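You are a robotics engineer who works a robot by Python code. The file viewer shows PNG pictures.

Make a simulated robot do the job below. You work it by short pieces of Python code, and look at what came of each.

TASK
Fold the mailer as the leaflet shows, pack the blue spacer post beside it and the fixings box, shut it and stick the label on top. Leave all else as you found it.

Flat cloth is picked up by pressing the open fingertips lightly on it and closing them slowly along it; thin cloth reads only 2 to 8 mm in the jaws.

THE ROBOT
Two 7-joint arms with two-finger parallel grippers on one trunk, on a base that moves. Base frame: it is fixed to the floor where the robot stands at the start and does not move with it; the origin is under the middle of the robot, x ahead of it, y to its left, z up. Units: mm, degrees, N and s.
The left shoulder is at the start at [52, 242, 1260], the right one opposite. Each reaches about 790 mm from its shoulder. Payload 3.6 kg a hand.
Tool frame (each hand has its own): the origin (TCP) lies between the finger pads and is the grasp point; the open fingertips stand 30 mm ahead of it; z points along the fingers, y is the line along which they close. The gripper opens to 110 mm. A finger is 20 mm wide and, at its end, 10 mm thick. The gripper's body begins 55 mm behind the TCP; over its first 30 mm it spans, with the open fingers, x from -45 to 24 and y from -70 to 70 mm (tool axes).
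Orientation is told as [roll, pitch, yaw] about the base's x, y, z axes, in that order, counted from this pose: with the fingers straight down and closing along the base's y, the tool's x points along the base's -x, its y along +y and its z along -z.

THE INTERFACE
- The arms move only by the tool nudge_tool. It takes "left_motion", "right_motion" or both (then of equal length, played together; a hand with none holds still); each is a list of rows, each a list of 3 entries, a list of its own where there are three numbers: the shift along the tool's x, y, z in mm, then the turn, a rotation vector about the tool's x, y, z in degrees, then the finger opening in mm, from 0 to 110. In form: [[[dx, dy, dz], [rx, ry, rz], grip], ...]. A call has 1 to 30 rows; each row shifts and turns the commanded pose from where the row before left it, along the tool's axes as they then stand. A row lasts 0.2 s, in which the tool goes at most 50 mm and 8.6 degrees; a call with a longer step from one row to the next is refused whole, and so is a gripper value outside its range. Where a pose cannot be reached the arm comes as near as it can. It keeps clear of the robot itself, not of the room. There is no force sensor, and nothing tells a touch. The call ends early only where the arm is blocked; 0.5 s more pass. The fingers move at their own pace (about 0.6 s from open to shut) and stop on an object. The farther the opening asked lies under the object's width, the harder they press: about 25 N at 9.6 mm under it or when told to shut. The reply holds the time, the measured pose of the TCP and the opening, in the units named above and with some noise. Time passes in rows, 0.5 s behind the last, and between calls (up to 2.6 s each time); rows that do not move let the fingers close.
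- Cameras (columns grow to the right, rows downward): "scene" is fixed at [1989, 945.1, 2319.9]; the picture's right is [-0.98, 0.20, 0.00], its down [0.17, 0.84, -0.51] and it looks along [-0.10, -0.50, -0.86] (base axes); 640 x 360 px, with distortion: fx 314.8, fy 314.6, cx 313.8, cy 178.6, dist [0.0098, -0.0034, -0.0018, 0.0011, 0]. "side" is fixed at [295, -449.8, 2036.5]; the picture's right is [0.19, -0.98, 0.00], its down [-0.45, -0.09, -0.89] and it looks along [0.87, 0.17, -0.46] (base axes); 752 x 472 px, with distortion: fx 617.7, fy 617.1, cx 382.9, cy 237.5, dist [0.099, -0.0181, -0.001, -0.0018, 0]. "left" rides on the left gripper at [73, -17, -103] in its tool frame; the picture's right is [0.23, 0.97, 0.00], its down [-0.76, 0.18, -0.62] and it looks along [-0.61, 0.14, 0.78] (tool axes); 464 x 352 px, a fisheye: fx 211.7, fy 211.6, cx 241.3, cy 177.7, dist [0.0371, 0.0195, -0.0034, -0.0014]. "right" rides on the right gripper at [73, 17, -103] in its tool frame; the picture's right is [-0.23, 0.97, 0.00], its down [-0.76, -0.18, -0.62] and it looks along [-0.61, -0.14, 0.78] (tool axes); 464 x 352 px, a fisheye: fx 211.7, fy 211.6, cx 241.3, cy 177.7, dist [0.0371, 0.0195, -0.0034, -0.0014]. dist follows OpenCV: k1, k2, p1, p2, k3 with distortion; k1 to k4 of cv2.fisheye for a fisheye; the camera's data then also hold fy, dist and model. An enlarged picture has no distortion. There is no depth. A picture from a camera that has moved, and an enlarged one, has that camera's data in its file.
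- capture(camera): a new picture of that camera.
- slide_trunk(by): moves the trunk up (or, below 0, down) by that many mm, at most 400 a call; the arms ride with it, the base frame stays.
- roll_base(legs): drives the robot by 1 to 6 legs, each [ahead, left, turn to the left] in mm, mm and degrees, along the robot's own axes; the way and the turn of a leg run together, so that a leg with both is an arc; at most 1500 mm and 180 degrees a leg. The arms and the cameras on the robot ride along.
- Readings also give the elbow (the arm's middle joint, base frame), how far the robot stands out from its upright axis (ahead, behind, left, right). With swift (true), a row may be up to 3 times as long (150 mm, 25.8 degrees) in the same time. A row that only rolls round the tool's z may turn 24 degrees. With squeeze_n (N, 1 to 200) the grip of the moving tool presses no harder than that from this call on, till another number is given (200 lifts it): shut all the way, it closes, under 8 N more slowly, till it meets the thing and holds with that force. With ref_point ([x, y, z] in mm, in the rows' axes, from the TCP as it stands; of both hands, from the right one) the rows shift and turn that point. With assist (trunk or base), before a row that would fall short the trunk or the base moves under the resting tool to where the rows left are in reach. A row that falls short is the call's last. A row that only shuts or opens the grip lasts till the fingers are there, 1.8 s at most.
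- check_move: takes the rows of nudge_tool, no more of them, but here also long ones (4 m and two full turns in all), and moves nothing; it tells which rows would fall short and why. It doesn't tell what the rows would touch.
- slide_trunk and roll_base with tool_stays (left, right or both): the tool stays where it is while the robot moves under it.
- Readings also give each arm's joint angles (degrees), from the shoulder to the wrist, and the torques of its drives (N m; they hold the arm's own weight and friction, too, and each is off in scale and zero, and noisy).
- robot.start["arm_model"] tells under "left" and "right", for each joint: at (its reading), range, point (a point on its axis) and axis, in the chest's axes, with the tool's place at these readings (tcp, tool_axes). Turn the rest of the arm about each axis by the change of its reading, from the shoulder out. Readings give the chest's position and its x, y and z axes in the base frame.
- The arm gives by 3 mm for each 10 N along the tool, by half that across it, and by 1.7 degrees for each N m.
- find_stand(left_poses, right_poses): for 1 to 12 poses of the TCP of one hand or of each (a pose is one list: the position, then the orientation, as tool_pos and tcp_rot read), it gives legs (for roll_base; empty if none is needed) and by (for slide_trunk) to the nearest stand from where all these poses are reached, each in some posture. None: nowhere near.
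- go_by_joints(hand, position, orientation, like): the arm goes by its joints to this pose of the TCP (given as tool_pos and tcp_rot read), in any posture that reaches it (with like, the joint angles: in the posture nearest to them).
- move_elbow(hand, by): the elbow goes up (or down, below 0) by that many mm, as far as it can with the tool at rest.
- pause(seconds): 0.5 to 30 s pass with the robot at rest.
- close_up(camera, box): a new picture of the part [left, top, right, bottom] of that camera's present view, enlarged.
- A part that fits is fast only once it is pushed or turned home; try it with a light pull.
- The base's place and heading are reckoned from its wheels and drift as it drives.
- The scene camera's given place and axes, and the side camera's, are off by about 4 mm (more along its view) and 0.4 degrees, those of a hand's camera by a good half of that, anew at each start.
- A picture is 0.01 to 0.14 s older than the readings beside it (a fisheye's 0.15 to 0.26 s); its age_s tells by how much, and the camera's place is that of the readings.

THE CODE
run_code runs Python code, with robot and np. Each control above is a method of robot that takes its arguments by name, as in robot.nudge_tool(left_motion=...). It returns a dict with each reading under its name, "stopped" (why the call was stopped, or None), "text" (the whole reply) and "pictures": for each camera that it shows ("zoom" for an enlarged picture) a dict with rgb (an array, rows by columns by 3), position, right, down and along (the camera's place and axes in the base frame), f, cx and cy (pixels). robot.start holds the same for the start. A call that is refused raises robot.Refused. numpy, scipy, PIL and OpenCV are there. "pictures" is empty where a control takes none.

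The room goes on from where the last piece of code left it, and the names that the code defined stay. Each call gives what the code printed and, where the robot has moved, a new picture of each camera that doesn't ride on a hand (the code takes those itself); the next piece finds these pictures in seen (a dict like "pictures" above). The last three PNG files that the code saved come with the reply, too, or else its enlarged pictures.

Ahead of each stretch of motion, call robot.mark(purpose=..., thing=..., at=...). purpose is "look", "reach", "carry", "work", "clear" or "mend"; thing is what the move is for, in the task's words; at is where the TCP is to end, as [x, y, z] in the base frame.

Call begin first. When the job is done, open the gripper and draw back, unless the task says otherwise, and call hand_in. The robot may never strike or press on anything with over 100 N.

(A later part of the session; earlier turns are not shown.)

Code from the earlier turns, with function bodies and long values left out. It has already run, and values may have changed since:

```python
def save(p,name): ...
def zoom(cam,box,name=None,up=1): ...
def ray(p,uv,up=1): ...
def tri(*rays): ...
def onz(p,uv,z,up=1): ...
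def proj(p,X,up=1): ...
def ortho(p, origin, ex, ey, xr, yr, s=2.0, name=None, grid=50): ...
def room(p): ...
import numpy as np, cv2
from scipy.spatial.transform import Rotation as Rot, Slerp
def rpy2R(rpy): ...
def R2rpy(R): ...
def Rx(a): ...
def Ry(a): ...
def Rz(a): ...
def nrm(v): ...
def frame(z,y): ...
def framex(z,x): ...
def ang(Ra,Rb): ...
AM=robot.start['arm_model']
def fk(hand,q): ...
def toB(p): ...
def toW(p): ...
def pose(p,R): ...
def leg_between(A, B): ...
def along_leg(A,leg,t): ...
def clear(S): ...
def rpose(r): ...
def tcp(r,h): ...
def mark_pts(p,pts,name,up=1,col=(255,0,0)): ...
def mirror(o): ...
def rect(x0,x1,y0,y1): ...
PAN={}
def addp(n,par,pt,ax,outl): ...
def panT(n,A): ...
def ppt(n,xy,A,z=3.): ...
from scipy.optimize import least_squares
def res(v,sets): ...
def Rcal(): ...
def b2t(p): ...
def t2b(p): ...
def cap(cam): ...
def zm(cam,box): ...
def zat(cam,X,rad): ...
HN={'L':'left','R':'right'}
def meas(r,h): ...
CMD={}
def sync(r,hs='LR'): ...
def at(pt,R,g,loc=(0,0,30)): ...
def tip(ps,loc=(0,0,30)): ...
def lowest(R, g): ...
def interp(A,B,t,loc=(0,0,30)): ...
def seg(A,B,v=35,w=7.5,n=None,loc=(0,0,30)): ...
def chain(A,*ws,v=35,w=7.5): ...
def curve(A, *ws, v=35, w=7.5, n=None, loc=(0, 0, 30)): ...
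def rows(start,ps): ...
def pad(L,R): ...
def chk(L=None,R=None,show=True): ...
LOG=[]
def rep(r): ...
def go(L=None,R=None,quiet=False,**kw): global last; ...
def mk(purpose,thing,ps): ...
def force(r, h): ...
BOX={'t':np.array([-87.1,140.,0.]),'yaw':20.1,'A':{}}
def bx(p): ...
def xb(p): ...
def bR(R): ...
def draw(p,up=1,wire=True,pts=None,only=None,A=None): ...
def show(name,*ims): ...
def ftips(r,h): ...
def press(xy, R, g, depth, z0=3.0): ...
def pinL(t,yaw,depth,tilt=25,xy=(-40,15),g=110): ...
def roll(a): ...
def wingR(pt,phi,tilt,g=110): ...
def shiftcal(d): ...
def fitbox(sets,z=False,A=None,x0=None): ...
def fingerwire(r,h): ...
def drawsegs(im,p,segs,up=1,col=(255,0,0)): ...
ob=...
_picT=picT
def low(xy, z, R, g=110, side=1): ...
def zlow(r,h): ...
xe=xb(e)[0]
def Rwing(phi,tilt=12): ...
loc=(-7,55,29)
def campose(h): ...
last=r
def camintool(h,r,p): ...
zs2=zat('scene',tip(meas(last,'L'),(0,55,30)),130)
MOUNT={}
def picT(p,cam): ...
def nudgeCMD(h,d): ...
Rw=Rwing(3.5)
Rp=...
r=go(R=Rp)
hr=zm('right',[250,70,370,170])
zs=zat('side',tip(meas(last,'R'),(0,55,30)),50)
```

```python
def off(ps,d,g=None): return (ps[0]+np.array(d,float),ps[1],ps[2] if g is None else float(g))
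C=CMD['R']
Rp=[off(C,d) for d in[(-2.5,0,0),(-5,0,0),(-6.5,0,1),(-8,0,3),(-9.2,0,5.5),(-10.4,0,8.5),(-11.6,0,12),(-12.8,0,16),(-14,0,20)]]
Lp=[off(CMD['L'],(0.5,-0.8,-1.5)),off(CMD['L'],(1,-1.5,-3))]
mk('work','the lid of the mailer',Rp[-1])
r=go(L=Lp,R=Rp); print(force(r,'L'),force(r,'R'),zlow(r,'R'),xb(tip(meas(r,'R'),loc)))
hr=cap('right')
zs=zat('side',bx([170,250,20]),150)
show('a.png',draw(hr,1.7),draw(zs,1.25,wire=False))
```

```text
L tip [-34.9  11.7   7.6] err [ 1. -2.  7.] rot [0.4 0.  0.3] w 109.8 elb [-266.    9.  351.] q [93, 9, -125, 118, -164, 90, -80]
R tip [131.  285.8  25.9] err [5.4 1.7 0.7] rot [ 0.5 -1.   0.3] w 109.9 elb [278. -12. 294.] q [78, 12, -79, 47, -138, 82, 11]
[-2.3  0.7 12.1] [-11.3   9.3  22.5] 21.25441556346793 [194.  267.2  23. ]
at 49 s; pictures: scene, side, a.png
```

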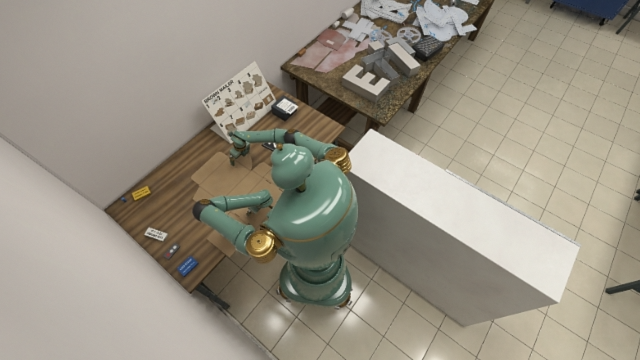

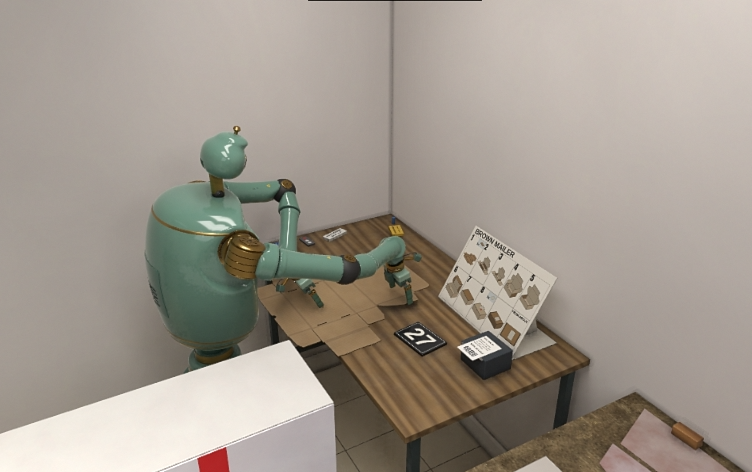

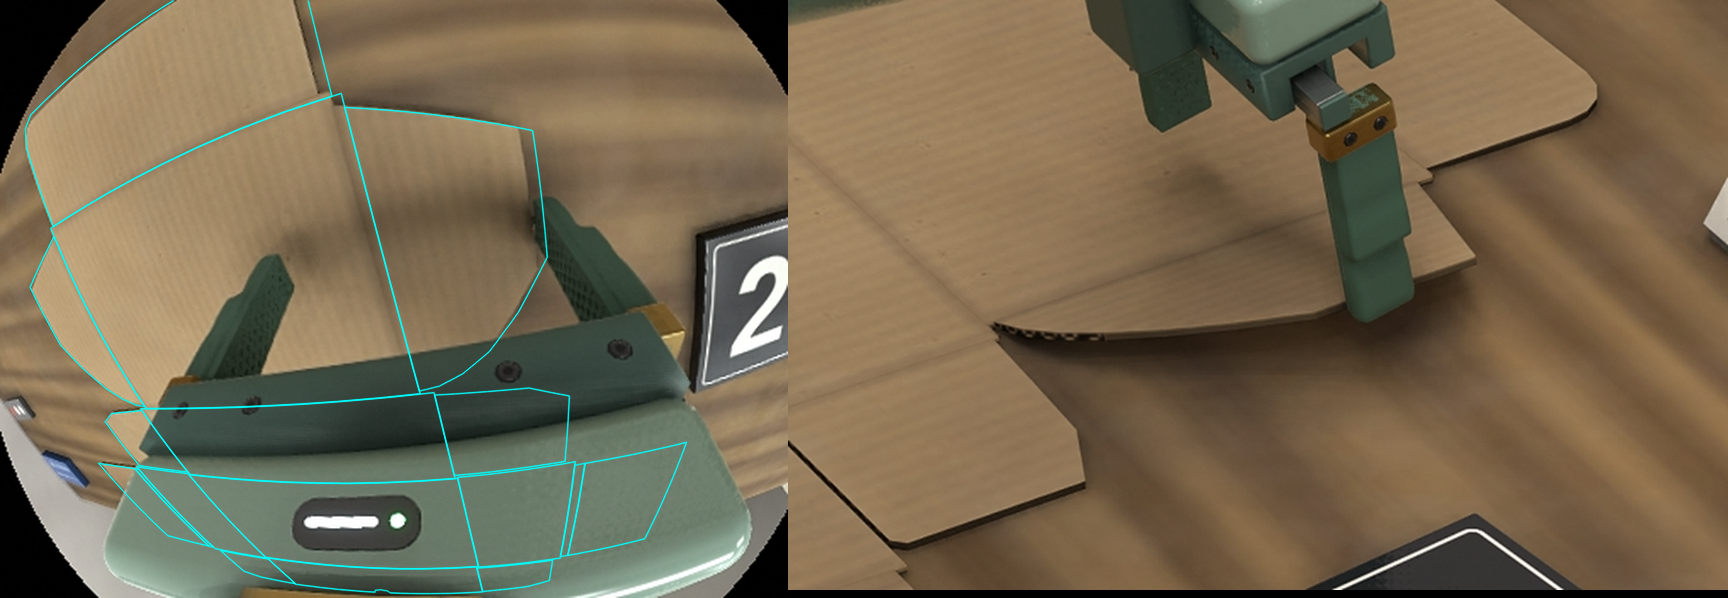

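```python
v2=fitbox([(hr,1.7,[((122.5,344.7),(332,93)),((122.5,176),(412,389)),((-122.5,344.7),(50,226))])],z=False)
BOX['t']=np.array([-5.3,10.8,0]); BOX['yaw']=1.5
print(xb(tip(meas(last,'R'),loc)),xb(tip(CMD['R'],loc)))
Rp=[]
for th_,phi,dl,tl,y in[(19.5,10.5,6,13,265),(22.5,18,7,14.5,265),(25.5,25.5,8.5,16,265),(27.5,33,11,18,266),(28.5,40.5,15,20,268),(29,48,22,22,271),(28.5,55,31,24,275),(27.5,61,41,26,280),(27,63,46,27,283)]:
    t=np.radians(th_); rr=79.7-dl
    Rp.append(at(bx([122.5+rr*np.cos(t),y,1.5+rr*np.sin(t)]),Rwing(phi,tl),110,loc))
print([round(ang(a[1],b[1]),1) for a,b in zip([CMD['R']]+Rp,Rp)])
chk(R=Rp)
```

```text
fit [-8.9 12.3  0.5] res mm [ 0.4 -0.9  0.8  1.5 -2.3  0.5]
[198.3 263.6  23. ] [192.3 261.6  21.3]
[np.float64(7.1), np.float64(7.6), np.float64(7.6), np.float64(7.8), np.float64(7.8), np.float64(7.8), np.float64(7.3), np.float64(6.3), np.float64(2.2)]
check(9 rows): every row is in reach
at 49 s; pictures: scene, side
```

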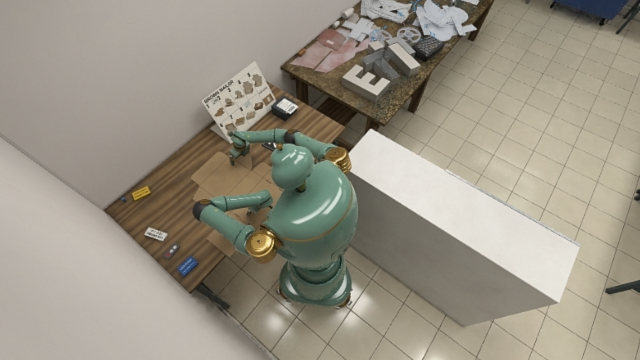

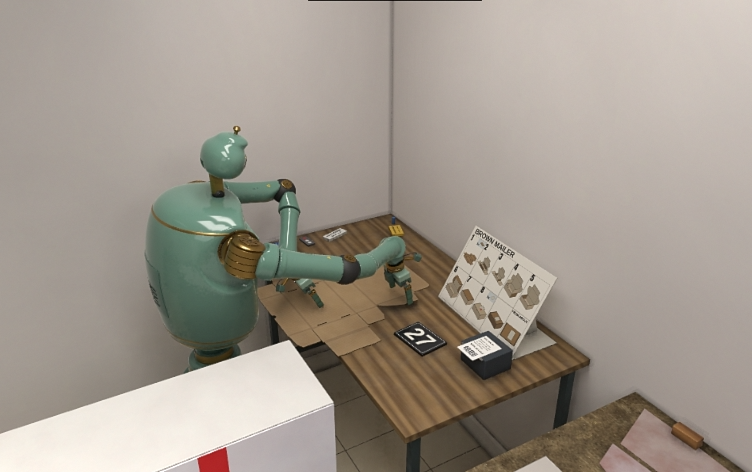

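```python
Rp=[]
for th_,phi,dl,tl,y in[(19.5,10.5,7.5,13,262),(22.5,18,8.5,14.5,263),(25.5,25.5,10,16,264),(27.5,33,13,18,266),(28.5,40.5,17,20,268),(29,48,23,22,271),(28.5,55,31,24,275),(28,61,41,26,280),(28,63,46,27,283)]:
    t=np.radians(th_); rr=79.7-dl
    Rp.append(at(bx([122.5+rr*np.cos(t),y,1.5+rr*np.sin(t)]),Rwing(phi,tl),110,loc))
r=go(R=Rp); print(force(r,'L'),force(r,'R'),zlow(r,'R'),xb(tip(meas(r,'R'),loc)))
hr=cap('right')
zs=zat('side',bx([170,250,20]),190)
BOX['A']={'wingR':29}
show('a.png',draw(hr,1.7),draw(zs,1.25,wire=False))
```

```text
L tip [-35.5  12.7   7.4] err [ 0.4 -1.   6.8] rot [ 0.5 -0.1  0.8] w 109.9 elb [-267.   10.  349.] q [93, 9, -125, 118, -164, 90, -80]
R tip [116.6 305.   67.2] err [ 0.3  1.1 -0.3] rot [-0.   0.2 -0.1] w 109.9 elb [326. -76. 209.] q [54, 20, -36, 49, -95, 61, -18]
[-0.8 -0.7 12.6] [-0.3 18.1 18. ] 7.874873125349751 [152.3 284.1  17. ]
at 52 s; pictures: scene, side, a.png
```

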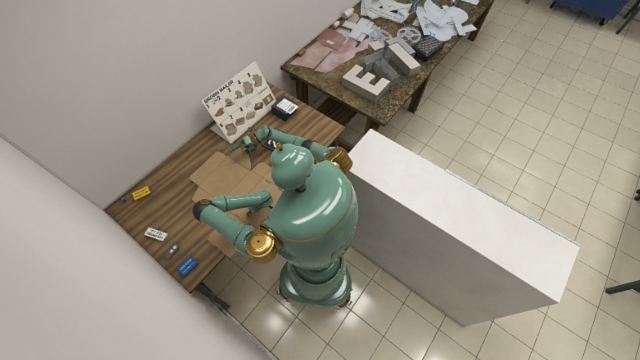

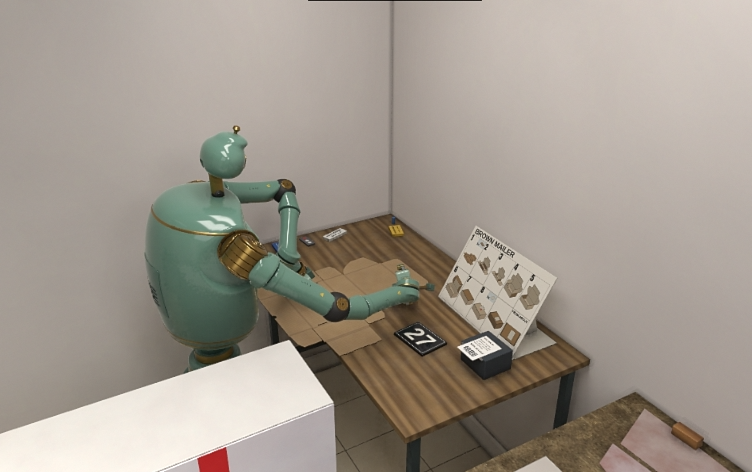

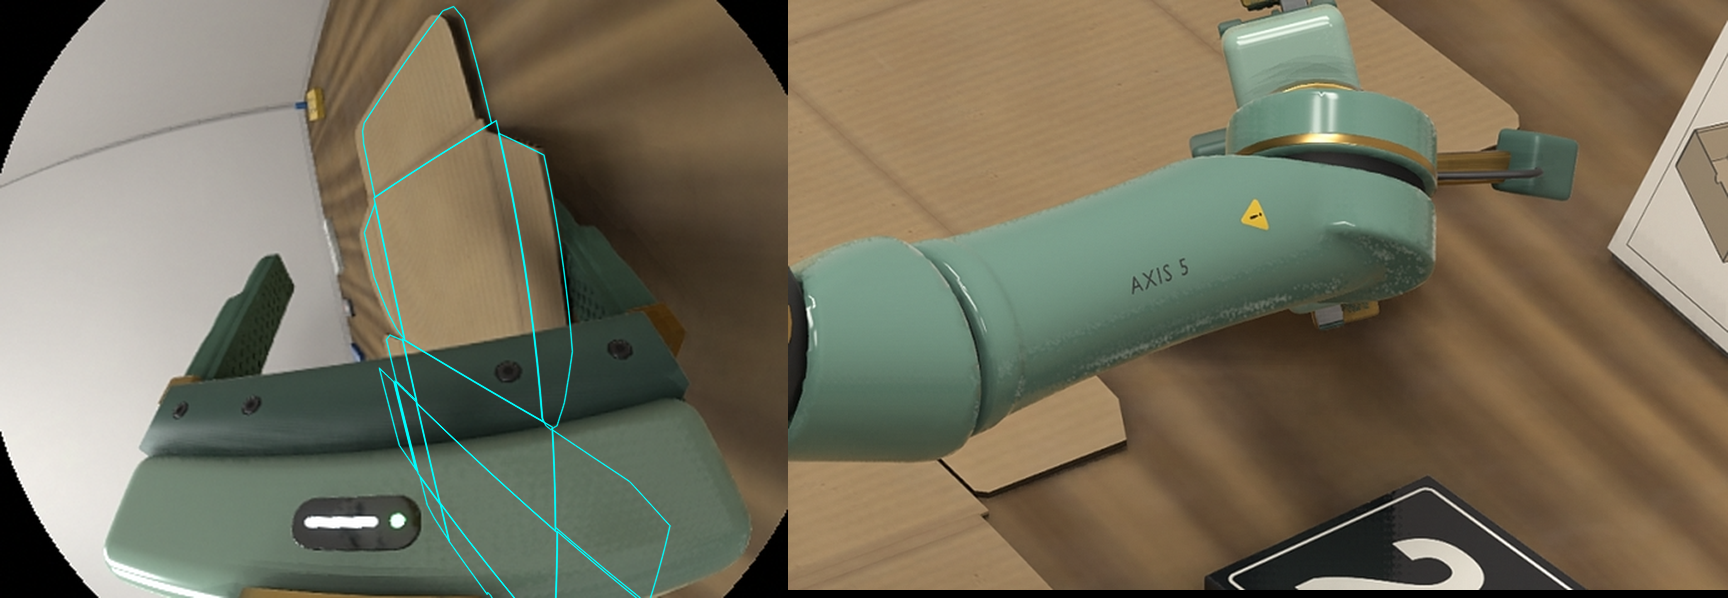

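```python
def about(ps,pt,R): return (np.array(pt)+R@(ps[0]-np.array(pt)),R@ps[1],ps[2])
def inbox(ps): return (bx(ps[0]),bR(ps[1]),ps[2])
BOX['yaw']=2.0
def lidR(al,x,y,z,phi,tl,g=110):
    ps=at([x,y,z],Ry(phi)@Rx(tl)@roll(180),g,(-7,g/2,29))
    return inbox(about(ps,[0,87,1.5],Rx(al)))
K=np.array([[0,152,284,17,63,27],[5,148,284,12,67,26],[10,143,283,8,72,24],[16,138,282,4,77,21],[23,134,281,2,82,17],[30,133,280,0,86,13],[37,133,280,0,89,9],[44,133,280,0,90,5],[51,133,280,0,90,1],[58,133,280,0,90,-3],[65,133,280,0,90,-7]])
Rp=curve(CMD['R'],*[lidR(*k) for k in K[1:]],v=22,w=7,loc=loc)
chk(R=Rp+[lidR(a,133,280,0,90,-7-(a-65)*0.3) for a in range(72,122,7)])
r=go(R=Rp); print(force(r,'L'),force(r,'R'))
BOX['A']={'back':65}
hr=cap('right'); hl=cap('left')
zs=zat('side',bx([50,130,100]),330)
show('a.png',draw(hr,1.7),draw(zs,1.25,wire=True))
```

```text
check(20 rows): every row is in reach
L tip [-35.4  12.8   7.4] err [ 0.5 -0.9  6.8] rot [ 0.5 -0.1  0.7] w 109.9 elb [-267.   10.  349.] q [93, 9, -125, 118, -164, 90, -80]
R tip [121.8 138.7 205.4] err [0.4 0.2 0.3] rot [-0.  -0.2 -0.3] w 109.9 elb [ 401. -124.  199.] q [46, 34, -29, 79, -84, 95, -82]
[-1.7 -0.9 13.5] [ 8.1 -3.7 27.2]
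at 55 s; pictures: scene, side, a.png
```

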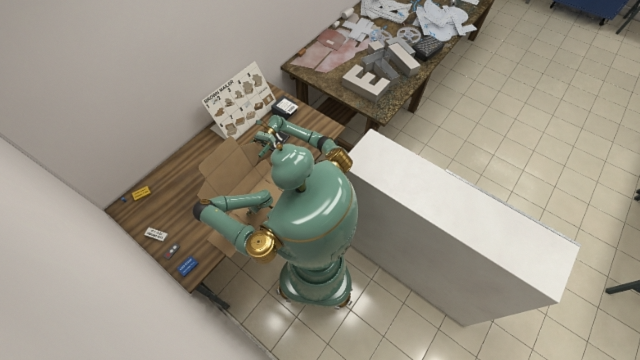

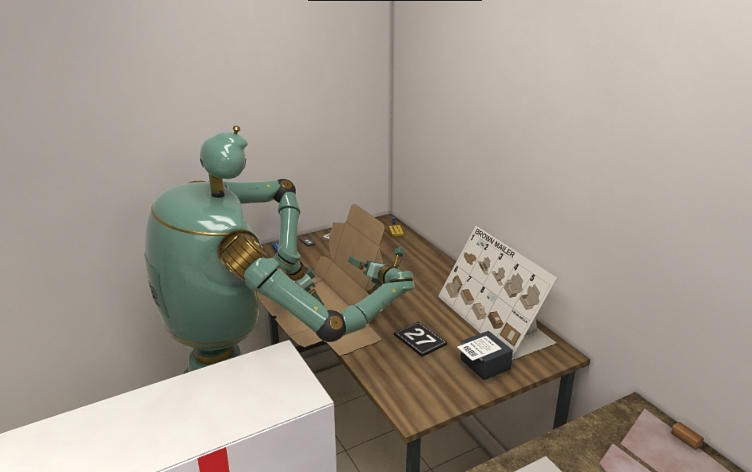

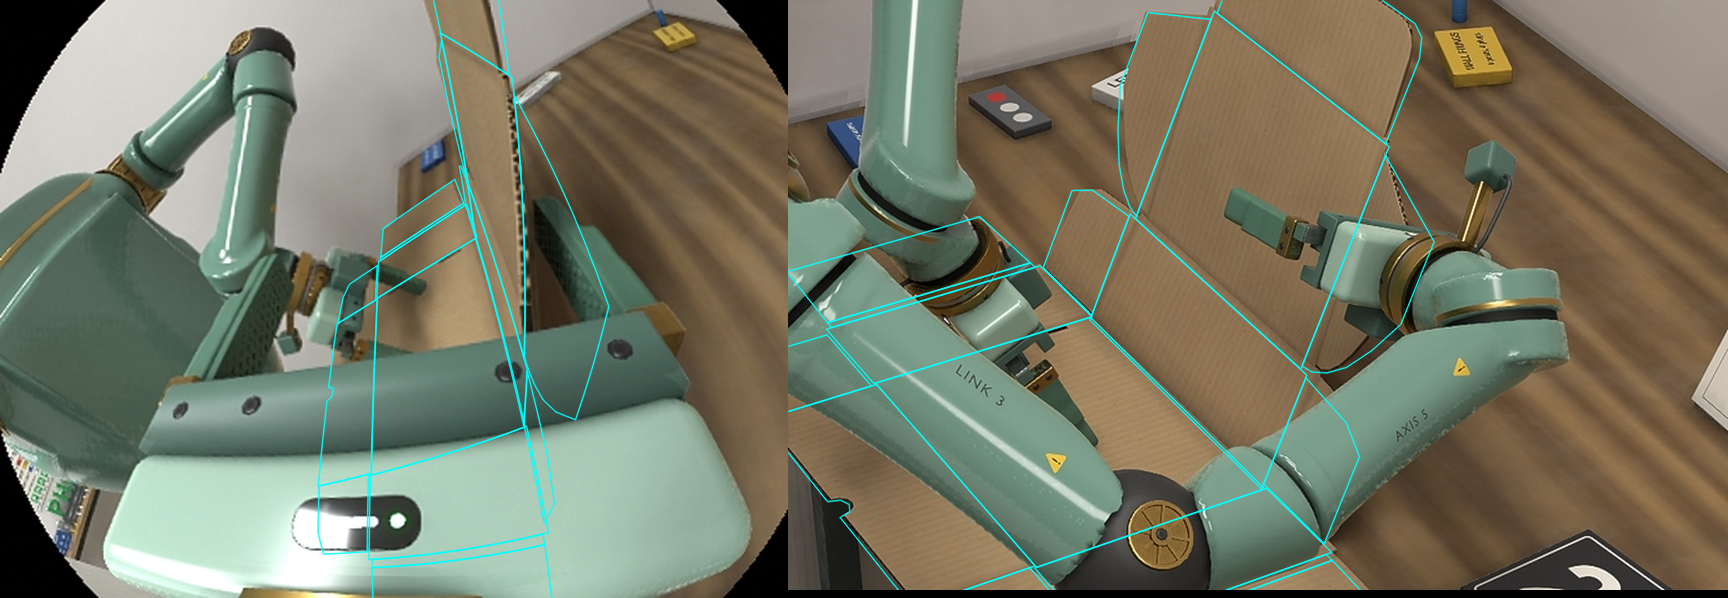

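```python
K=[(69,133,280,0,92,-9,88),(73,133,280,0,94,-10,66),(77,133,280,-1,96,-11,44),(81,133,280,-2,98,-12,22),(85,133,280,-3,100,-13,7),(90,133,280,-3.5,102,-14,6),(95,133,280,-3.5,103,-15,6),(95,133,280,-3.5,103,-15,6)]
Rp=[lidR(*k) for k in K]
Rp+=[off(Rp[-1],0,40),off(Rp[-1],0,70)]
chk(R=Rp)
r=go(R=Rp)
BOX['A']={'back':90}
hr=cap('right'); hl=cap('left')
zs=zat('side',bx([20,87,150]),300); zc=zat('scene',bx([0,87,170]),300)
show('a.png',draw(hr,1.7),draw(zs,1.25,wire=True)); show('b.png',draw(zc,1.6))
```

```text
check(10 rows): every row is in reach
L tip [-35.4  12.9   7.4] err [ 0.5 -0.8  6.8] rot [ 0.5 -0.1  0.8] w 109.9 elb [-267.    9.  351.] q [93, 9, -125, 118, -164, 90, -80]
R tip [122.4  87.3 199.8] err [-0.7  0.8 -0.6] rot [-0.  -0.1 -0.3] w 70.3 elb [ 428. -131.  215.] q [46, 40, -34, 89, -88, 99, -110]
at 57 s; pictures: scene, side, a.png, b.png
```

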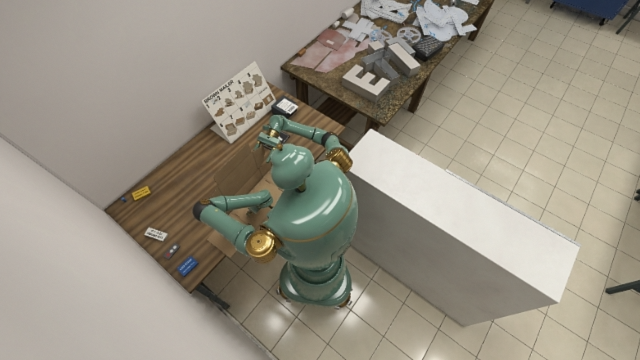

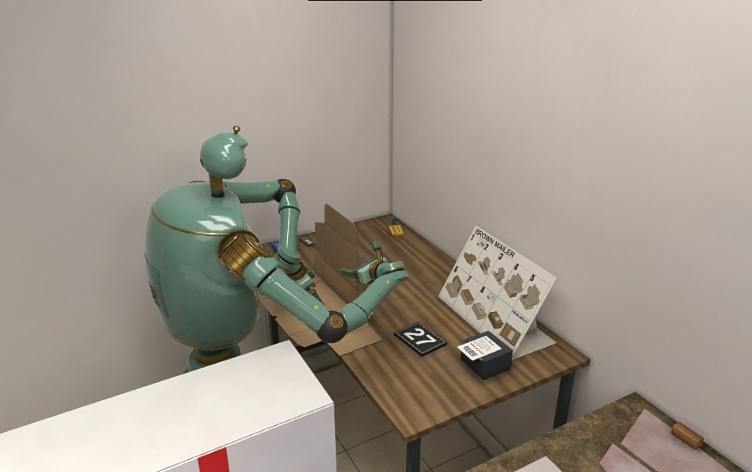

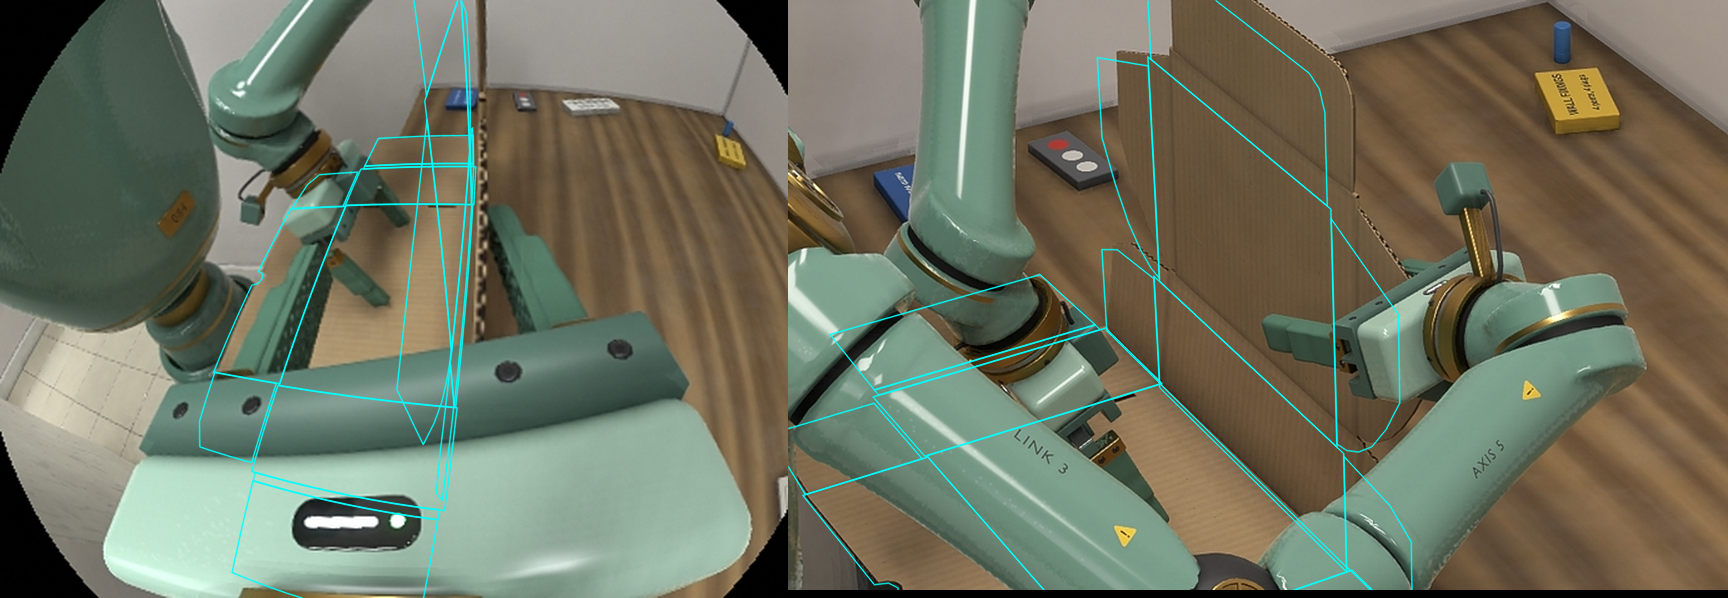

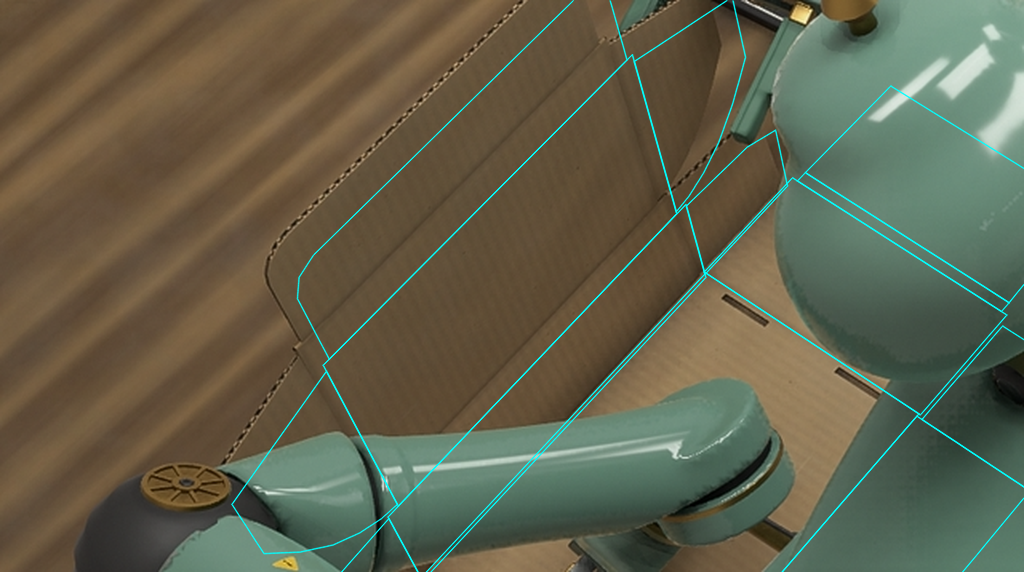

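```python
def fitA(sets,names,pose=False,store=True):
    def f(v):
        A=dict(BOX['A']); A.update(dict(zip(names,v))); out=[]
        t=np.array([v[-3],v[-2],0]) if pose else BOX['t']; yw=v[-1] if pose else BOX['yaw']
        for p,up,ob in sets:
            for o in ob:
                X=t+Rz(yw)@ppt(o[0],o[1][:2],A,o[1][2] if len(o[1])>2 else 3.)
                out+=list((proj(p,X,up)[0]-o[2])/up*np.linalg.norm(X-p['position'])/p['f'])
        return np.array(out)
    x0=[BOX['A'].get(n,0.) for n in names]+([BOX['t'][0],BOX['t'][1],BOX['yaw']] if pose else [])
    s=least_squares(f,x0); print('fit',dict(zip(names+['x','y','yaw'],s.x.round(1).tolist())),'res',s.fun)
    if store:
        BOX['A'].update(dict(zip(names,s.x.tolist())))
        if pose: BOX['t']=np.array([s.x[-3],s.x[-2],0]); BOX['yaw']=s.x[-1]
fitA([(zc,1.6,[('lid',(-122.5,344.7),(295,347)),('lid',(122.5,344.7),(601,42)),('back',(131,175.5),(669,193)),('base',(127.7,64),(724,297)),('base',(127.7,28),(767,323)),('base',(127.7,-28),(837,370))]),
      (zs,1.25,[('wingL',(-202.2,311),(1117-788,53)),('lid',(122.5,344.7),(1357-788,194)),('lid',(-122.5,344.7),(1169-788,48)),('earBL',(-213.5,157),(1113-788,249)),('base',(-127.7,64),(1135-788,396))])],['back','lid'],pose=True)
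hr=zm('right',[150,0,400,220]); 
show('a.png',drawsegs(draw(hr,1.6),hr,fingerwire(last,'R'),1.6))
```

```text
fit {'back': 83.1, 'lid': 4.5, 'x': -6.1, 'y': 12.4, 'yaw': 2.4} res [ 0.6  1.4  1.4 -1.4 -0.8  1.4 -0.5 -0.7 -0.1  0.8 -0.8 -0.5  0.5 -0.9  0.8  3.8  1.7  1.4 -1.1 -2.4 -1.1 -0.6]
at 57 s; pictures: a.png
```

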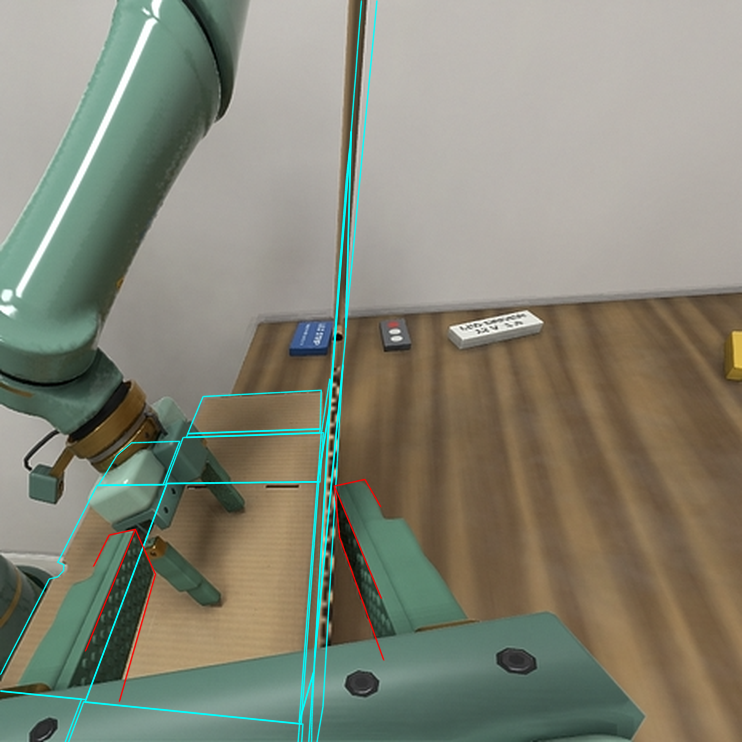

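```python
Rp=curve(CMD['R'],lidR(95,131,280,-1,100,-15,70),lidR(103,131,280,0,98,-16,70),v=14,loc=(-7,35,29))
Rp+=[Rp[-1]]
Rp+=curve(Rp[-1],lidR(76,136,280,0,98,-15,100),v=25)
r=go(R=Rp)
hr=zm('right',[150,0,400,220]); 
zs=zat('side',bx([20,87,150]),300); zc=zat('scene',bx([0,87,170]),300)
BOX['A']={'back':90}
show('a.png',draw(hr,1.3),draw(zs,1.5,wire=True)); show('b.png',draw(zc,2))
```

```text
STOPPED stopped in row 6 (right hand): the arm was blocked; the commanded pose is now the measured one
L tip [-33.1  13.4   7.2] err [ 2.9 -0.3  6.6] rot [0.4 0.1 0.6] w 109.8 elb [-268.   11.  351.] q [93, 9, -125, 118, -164, 90, -80]
R tip [127.2  42.9 195.4] err [ -3.  -66.7  -9.3] rot [23.5  0.5  0.1] w 70.6 elb [ 452. -185.  200.] q [33, 45, -25, 105, -87, 90, -105]
Traceback (most recent call last):
  File "code40", line 5, in <module>
    r=go(R=Rp)
RuntimeError: stopped
at 59 s; pictures: scene, side
```

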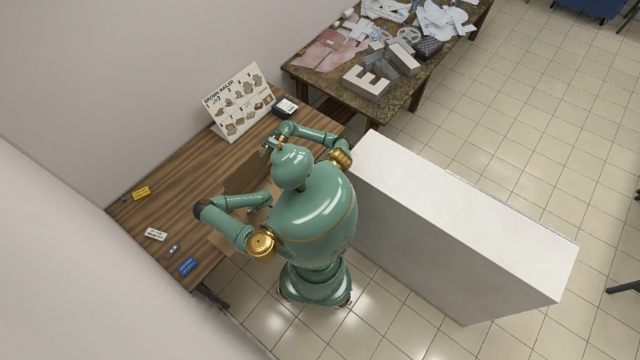

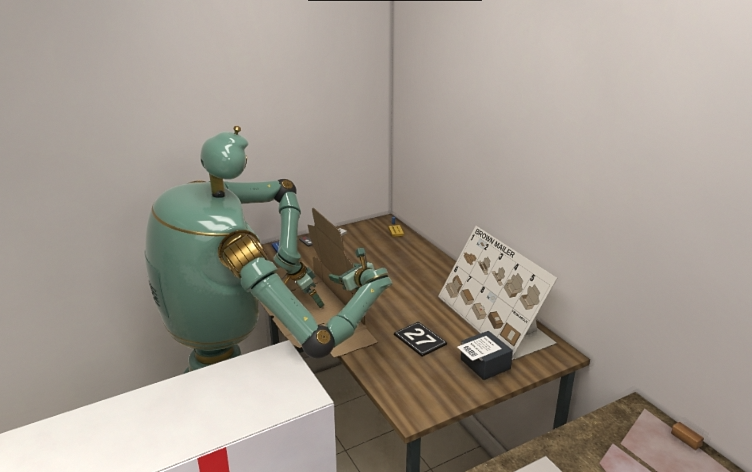

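```python
print(last['text'])
sync(last,'R'); CMD['R']=(CMD['R'][0],CMD['R'][1],70.)
hr=zm('right',[150,0,400,220]); 
zs=zat('side',bx([120,-30,130]),420); zc=zat('scene',bx([0,87,170]),300)
BOX['A']={'back':100}
show('a.png',draw(hr,1.3),draw(zs,1.5,wire=True)); show('b.png',draw(zc,2))
```

```text
time_s: 58.8
left_tool_pos: [2141.5, 137.8, 814.2]
left_tcp_rot: [0.1, -25.4, -49.8]
left_width: 109.8
left_joint angles: [93.2, 8.7, -125.0, 118.1, -163.7, 90.4, -80.0]
left_joint torques: [11.71, -0.16, 4.3, 1.24, -0.12, 0.16, -0.04]
left_elbow: [2329.8, 279.3, 1131.1]
right_tool_pos: [2025.7, -18.1, 983.9]
right_tcp_rot: [29.6, 70.8, -101.6]
right_width: 70.6
right_joint angles: [32.9, 44.7, -25.0, 105.1, -87.3, 89.5, -104.8]
right_joint torques: [10.87, 5.92, 6.38, 3.36, 0.95, 0.29, -0.07]
right_elbow: [1649.4, -28.0, 979.8]
right joints allow a turn about the tool's z of: [280.0, -60.0]
trunk travel left (down, up): [-295.0, 468.0]
robot x, y, heading: [1875.7, 408.1, -51.0]
stands out: [498.0, 313.0, 338.0, 531.0]
chest position: [1912.7, 365.9, 1181.2]
chest axes: [[0.6238, -0.7666, -0.1526], [0.7757, 0.6311, 0.0004], [0.096, -0.1186, 0.9883]]
stopped in row 6 (right hand): the arm was blocked; the commanded pose is now the measured one
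at 59 s; pictures: a.png, b.png
```

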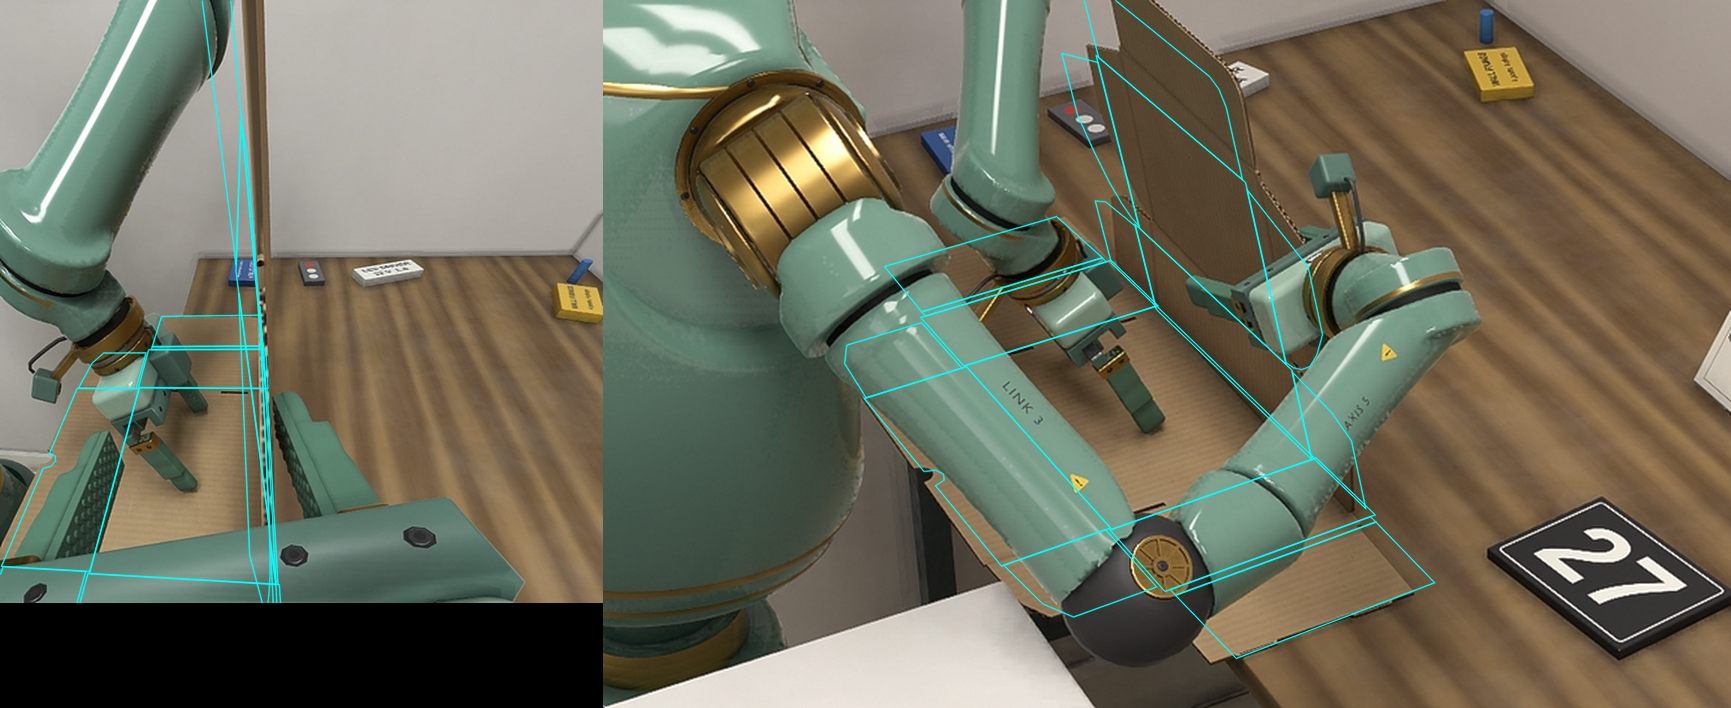

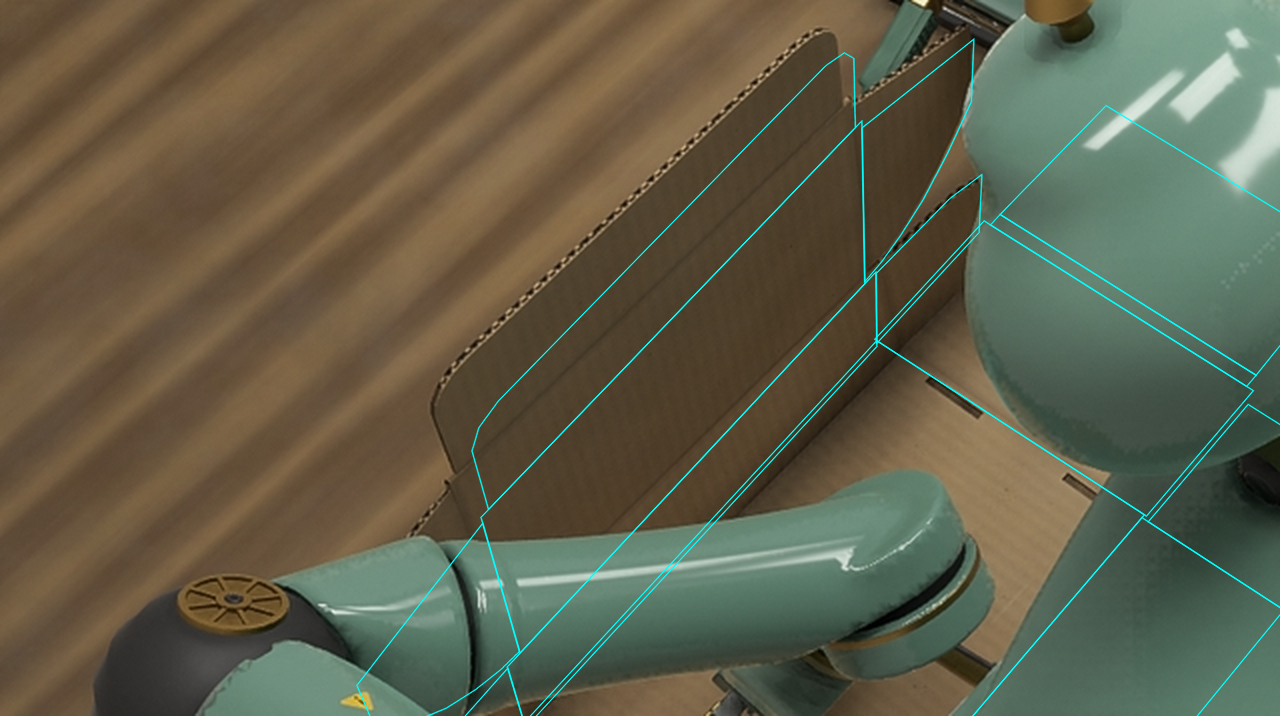

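```python
sync(last,'L')
fitA([(zc,2,[('lid',(-122.5,344.7),(446,482)),('lid',(122.5,344.7),(848,101)),('earBR',(213.5,157),(980,177)),('base',(127.7,64),(929,380)),('base',(127.7,28),(980,414)),('base',(127.7,-28),(1065,477))]),
      (zs,1.5,[('wingL',(-202.2,311),(1088-603,46)),('lid',(122.5,344.7),(1255-603,171)),('lid',(-122.5,344.7),(1121-603,49)),('earBL',(-213.5,157),(1111-603,199)),('base',(-127.7,64),(1136-603,318)),('inR',(316,-81.5),(1210-603,660)),('inR',(316,81.5),(1414-603,589))])],['back','lid'],pose=True)
hr=zm('right',[150,0,400,220]); zs=zat('side',bx([0,87,150]),240)
show('a.png',drawsegs(draw(hr,1.5),hr,fingerwire(last,'R'),1.5),draw(zs,1.5))
```

```text
fit {'back': 89.4, 'lid': 8.6, 'x': -6.4, 'y': 5.6, 'yaw': 0.2} res [ 0.3  1.7 -1.5  0.9  4.  -3.  -2.5 -0.5 -1.5  1.3 -2.1 -0.5 -0.9 -0.7  3.1  3.8 -0.9 -1.5  0.5 -2.5 -1.9 -0.2 -0.6  2.9 -0.3  2.6]
at 59 s; pictures: a.png
```

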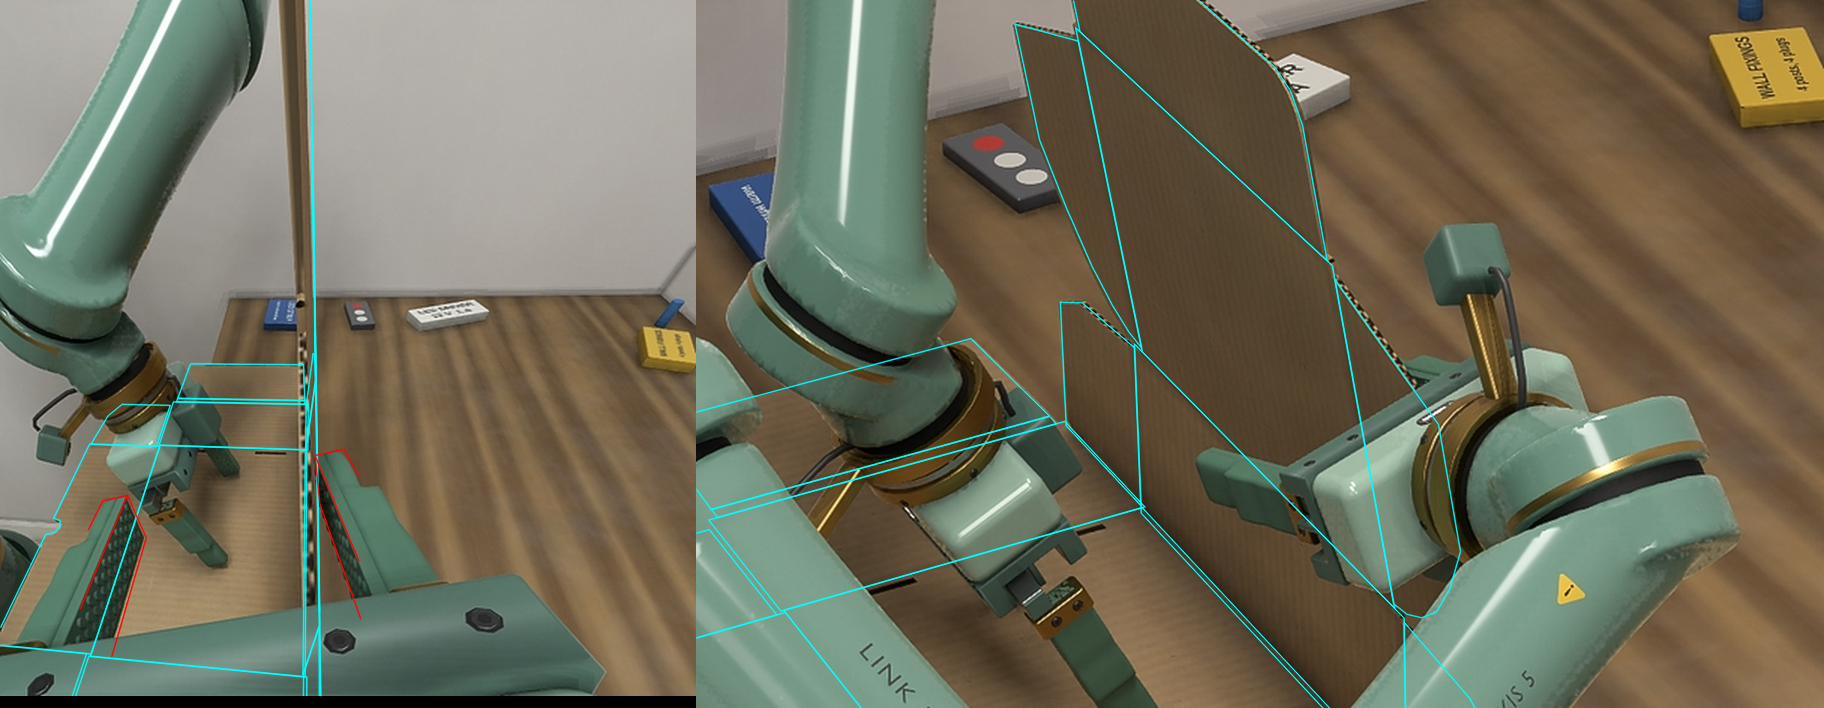

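```python
import re,json
def parse(t):
    d={}
    for l in t.split('\n'):
        if ': ' in l:
            k,v=l.split(': ',1)
            try: d[k]=json.loads(v)
            except: pass
    return d
def fkT(h,q,r):
    P,R,pts,axs=fk(HN[h],q); Rc=Rcal()@np.array(r['chest axes']).T; c=b2t(r['chest position'])
    return Rc@P+c,Rc@R,pts@Rc.T+c,axs@Rc.T
def simarm(h,ps,r=None,q0=None,Wt=np.ones(7),sub=3):
    r=r or last; q=np.array(r[HN[h]+'_joint angles'] if q0 is None else q0,float); rng=np.array(AM[HN[h]]['range']); out=[]
    for B in ps:
        for it in range(sub+4):
            P,R,pts,axs=fkT(h,q,r)
            e=np.concatenate([(B[0]-P)/300,Rot.from_matrix(B[1]@R.T).as_rotvec()])/max(1,sub-it)
            J=np.array([np.concatenate([np.cross(a,P-p)/300,a]) for a,p in zip(axs,pts)]).T
            w=Wt.copy()
            for k in range(3):
                dq=np.degrees((J*w).T@np.linalg.solve((J*w)@J.T+1e-4*np.eye(6),e))
                bad=((q+dq<rng[:,0])&(dq<0))|((q+dq>rng[:,1])&(dq>0))
                if not bad.any(): break
                w[bad]=1e-6
            q=np.clip(q+dq,rng[:,0],rng[:,1])
        P,R,pts,axs=fkT(h,q,r); out.append((q.copy(),pts[3],pts[5],np.linalg.norm(P-B[0]),ang(R,B[1])))
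    return out
PL=[parse(t) for t in LOG]
for i in range(1,len(PL)):
    a,b=PL[i-1],PL[i]
    A=meas(a,'R')+(110,);B=meas(b,'R')+(110,)
    o=simarm('R',seg(A,B),r=a)[-1]
    print(i,o[0].round(),np.round(b['right_joint angles']),o[1].round(),b2t(b['right_elbow']).round())
```

```text
1 [  76.   28.  -75.   72. -142.   85.   19.] [  76.   28.  -75.   72. -141.   84.   19.] [362. -35. 294.] [364. -36. 296.]
2 [  70.   26.  -76.   74. -144.   81.   24.] [  71.   27.  -77.   74. -144.   81.   25.] [354. -44. 268.] [355. -44. 270.]
3 [  70.   27.  -77.   75. -144.   81.   25.] [  70.   28.  -77.   76. -145.   81.   26.] [359. -47. 267.] [360. -48. 269.]
4 [  62.   49.  -78.  110. -153.   83.   39.] [  62.   49.  -78.  110. -153.   83.   39.] [ 456. -120.  270.] [ 458. -121.  270.]
5 [  73.   18.  -75.   56. -141.   76.   16.] [  73.   18.  -75.   56. -141.   76.   16.] [312. -27. 274.] [312. -30. 276.]
6 [  72.   22.  -63.   53. -122.   77.    2.] [  72.   22.  -63.   53. -122.   78.    2.] [332. -31. 278.] [333. -32. 276.]
7 [  75.   11.  -77.   44. -138.   79.   10.] [  76.   11.  -77.   44. -137.   79.   10.] [276. -16. 284.] [276. -15. 285.]
8 [  78.   12.  -78.   47. -138.   82.   11.] [  78.   12.  -79.   47. -138.   82.   11.] [277. -12. 295.] [278. -12. 294.]
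9 [ 55.  20. -36.  49. -94.  60. -18.] [ 54.  20. -36.  49. -95.  61. -18.] [330. -73. 208.] [326. -76. 209.]
10 [ 47.  35. -32.  78. -81.  93. -82.] [ 46.  34. -29.  79. -84.  95. -82.] [ 408. -124.  207.] [ 401. -124.  199.]
11 [  46.   39.  -33.   88.  -89.  100. -110.] [  46.   40.  -34.   89.  -88.   99. -110.] [ 425. -133.  215.] [ 428. -131.  215.]
12 [  34.   45.  -26.  105.  -86.   89. -105.] [  33.   45.  -25.  105.  -87.   90. -105.] [ 454. -187.  203.] [ 452. -185.  200.]
at 59 s; pictures: none, as the robot has not moved
```

```python
lib=r'''
def boxpts(x0,x1,y0,y1,z0,z1,d=10):
    g=lambda a,b:np.linspace(a,b,max(2,int(np.ceil(abs(b-a)/d))+1))
    X,Y,Z=np.meshgrid(g(x0,x1),g(y0,y1),g(z0,z1),indexing='ij'); m=np.ones(X.shape,bool); m[1:-1,1:-1,1:-1]=False
    return np.stack([X[m],Y[m],Z[m]],1)
def handpts(h,g):
    f=[];
    for s in(-1,1):
        f+=[boxpts(-10,10,s*g/2,s*(g/2+10),5,30,5),boxpts(-10,10,s*g/2,s*(g/2+17),-35,5,7),boxpts(-12,12,s*g/2,s*(g/2+19),-55,-35,8)]
    body=np.vstack([boxpts(-24,24,-66,66,-70,-55),boxpts(-23,23,-72,72,-100,-70),boxpts(-45,-24,-20,20,-112,-60)]+[np.array([[36*np.cos(a),36*np.sin(a),z] for a in np.linspace(0,6.28,16)]) for z in(-105,-120,-135,-150)])
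    sy=-1 if h=='L' else 1
    cam=boxpts(62,100,sy*19-17,sy*19+17,-130,-93,9)
    return {'fing':np.vstack(f),'body':body,'cam':cam}
def polydist(o,Q):
    a=o[:,:2]; b=np.roll(a,-1,0); d=b-a; q=Q[:,None,:2]-a
    t=np.clip((q*d).sum(2)/(d*d).sum(1),0,1); e=np.linalg.norm(q-t[...,None]*d,axis=2).min(1)
    c=((a[:,1]>Q[:,None,1])!=(b[:,1]>Q[:,None,1]))&(Q[:,None,0]<d[:,0]*(Q[:,None,1]-a[:,1])/np.where(d[:,1]==0,1e-9,d[:,1])+a[:,0])
    e[c.sum(1)%2==1]=0
    return np.hypot(e,np.maximum(np.abs(Q[:,2]-1.5)-1.5,0))
def boxd(X,lo,hi): return np.linalg.norm(np.maximum(np.maximum(np.array(lo)-X,X-np.array(hi)),0),axis=1)
ROOM={'cab':([368,-1350,-770],[680,-235,172]),'table':([-552,-52,-30],[722,645,0]),'wall':([-900,-2000,-770],[-555,2000,2000]),'wallB':([-900,647,-770],[2000,900,2000]),'sign':([288,157,0],[455,290,12])}
def armpts(h,q,r):
    P,R,pts,axs=fkT(h,q,r)
    return np.vstack([np.linspace(pts[1],pts[3],8)[2:],np.linspace(pts[3],pts[5],8)[1:]]),np.array([52]*5+[58]+[47]*6+[58])
def audit(L=None,R=None,As=None,lim=14,r=None,q0=None,every=1):
    r=r or last; D,n=pad(L,R); S={}; worst={}
    for h in 'LR':
        if h in D: S[h]=simarm(h,D[h],r,None if q0 is None else q0.get(h))
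        else: D[h]=[CMD[h]]*n; S[h]=[(np.array(r[HN[h]+'_joint angles']) if q0 is None or h not in q0 else q0[h],None,None,0,0)]*n
    def note(k,d,i):
        if k not in worst or d<worst[k][0]: worst[k]=(d,i)
    Rc=Rcal()@np.array(r['chest axes']).T; c=b2t(r['chest position'])
    for i in list(range(0,n-1,every))+[n-1]:
        A=dict(BOX['A']); 
        if As is not None: A.update(As[min(i,len(As)-1)])
        T={nm:panT(nm,A) for nm in PAN}; allp={}
        for h in 'LR':
            P,Rr,g=D[h][i]; parts={k:(v@Rr.T+P,0) for k,v in handpts(h,g).items()}; parts['arm']=armpts(h,S[h][i][0],r); allp[h]=parts
            for k,(X,rad) in parts.items():
                for o,(lo,hi) in ROOM.items(): note((h,k,o),(boxd(X,lo,hi)-rad).min(),i)
                Xb=(X-BOX['t'])@Rz(BOX['yaw'])
                for nm,(Rp_,t) in T.items(): note((h,k,nm),(polydist(PAN[nm][3],(Xb-t)@Rp_)-rad).min(),i)
                Xc=(X-c)@Rc
                if k!='arm': note((h,k,'chest'),(boxd(Xc,[-50,-80,-330],[45,80,50])-100).min(),i)
                else: note((h,k,'chest'),(boxd(Xc[5:],[-50,-80,-330],[45,80,50])-100-rad[5:]).min(),i)
        from scipy.spatial.distance import cdist
        for k1,(X1,r1) in allp['L'].items():
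            for k2,(X2,r2) in allp['R'].items():
                note(('LR',k1,k2),(cdist(X1,X2)-np.reshape(r1,(-1,1))-np.reshape(r2,(1,-1))).min(),i)
    print(n,'rows; near:',', '.join('%s %s-%s %.0f@%d'%(k+v) for k,v in worst.items() if v[0]<(lim if k[0]!='LR' and k[2] not in('cab','wall','chest','wallB') else 35)))
    for h in 'LR':
        if S[h][-1][1] is not None:
            Q=np.array([s[0] for s in S[h]]); rng=np.array(AM[HN[h]]['range']); m=np.minimum(Q-rng[:,0],rng[:,1]-Q).min(0)
            dq=np.abs(np.diff(Q,axis=0)).max() if len(Q)>1 else 0
            print(' ',h,'q end',Q[-1].round().astype(int).tolist(),'margin',m.round().astype(int).tolist(),'min|j6|',int(np.abs(Q[:,5]).min()),'maxdq',int(dq),'err',round(max(s[3] for s in S[h]),1),round(max(s[4] for s in S[h]),1),'elb',S[h][-1][1].round())
    return {h:S[h][-1][0] for h in 'LR'}
_go=go
def go(L=None,R=None,**kw):
    try: return _go(L=L,R=R,**kw)
    except RuntimeError:
        sync(last); raise
'''
open('lib3.py','w').write(lib); exec(lib)
mk('mend','the mailer',CMD['L'])
r=go(L=[off(CMD['L'],(0,0,-2.5)),off(CMD['L'],(0,0,-5))],quiet=True)
r=robot.move_elbow(hand='right',by=130); last=r; rep(r); print(r['stopped'],force(r,'L'))
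```

```text
L tip [-34.8  12.1   7.7] err [-1.8 -1.4  5.5] rot [ 0.2 -0.2  0. ] w 109.9 elb [-263.   12.  353.] q [93, 9, -125, 118, -164, 90, -80]
R tip [125.1  42.3 195.2] err [-2.1 -0.6 -0.3] rot [-0.1  0.1 -0. ] w 70.7 elb [ 503. -152.  330.] q [73, 63, -83, 105, -44, 62, -120]
None [-3.4 -0.5 19.4]
at 61 s; pictures: scene, side
```

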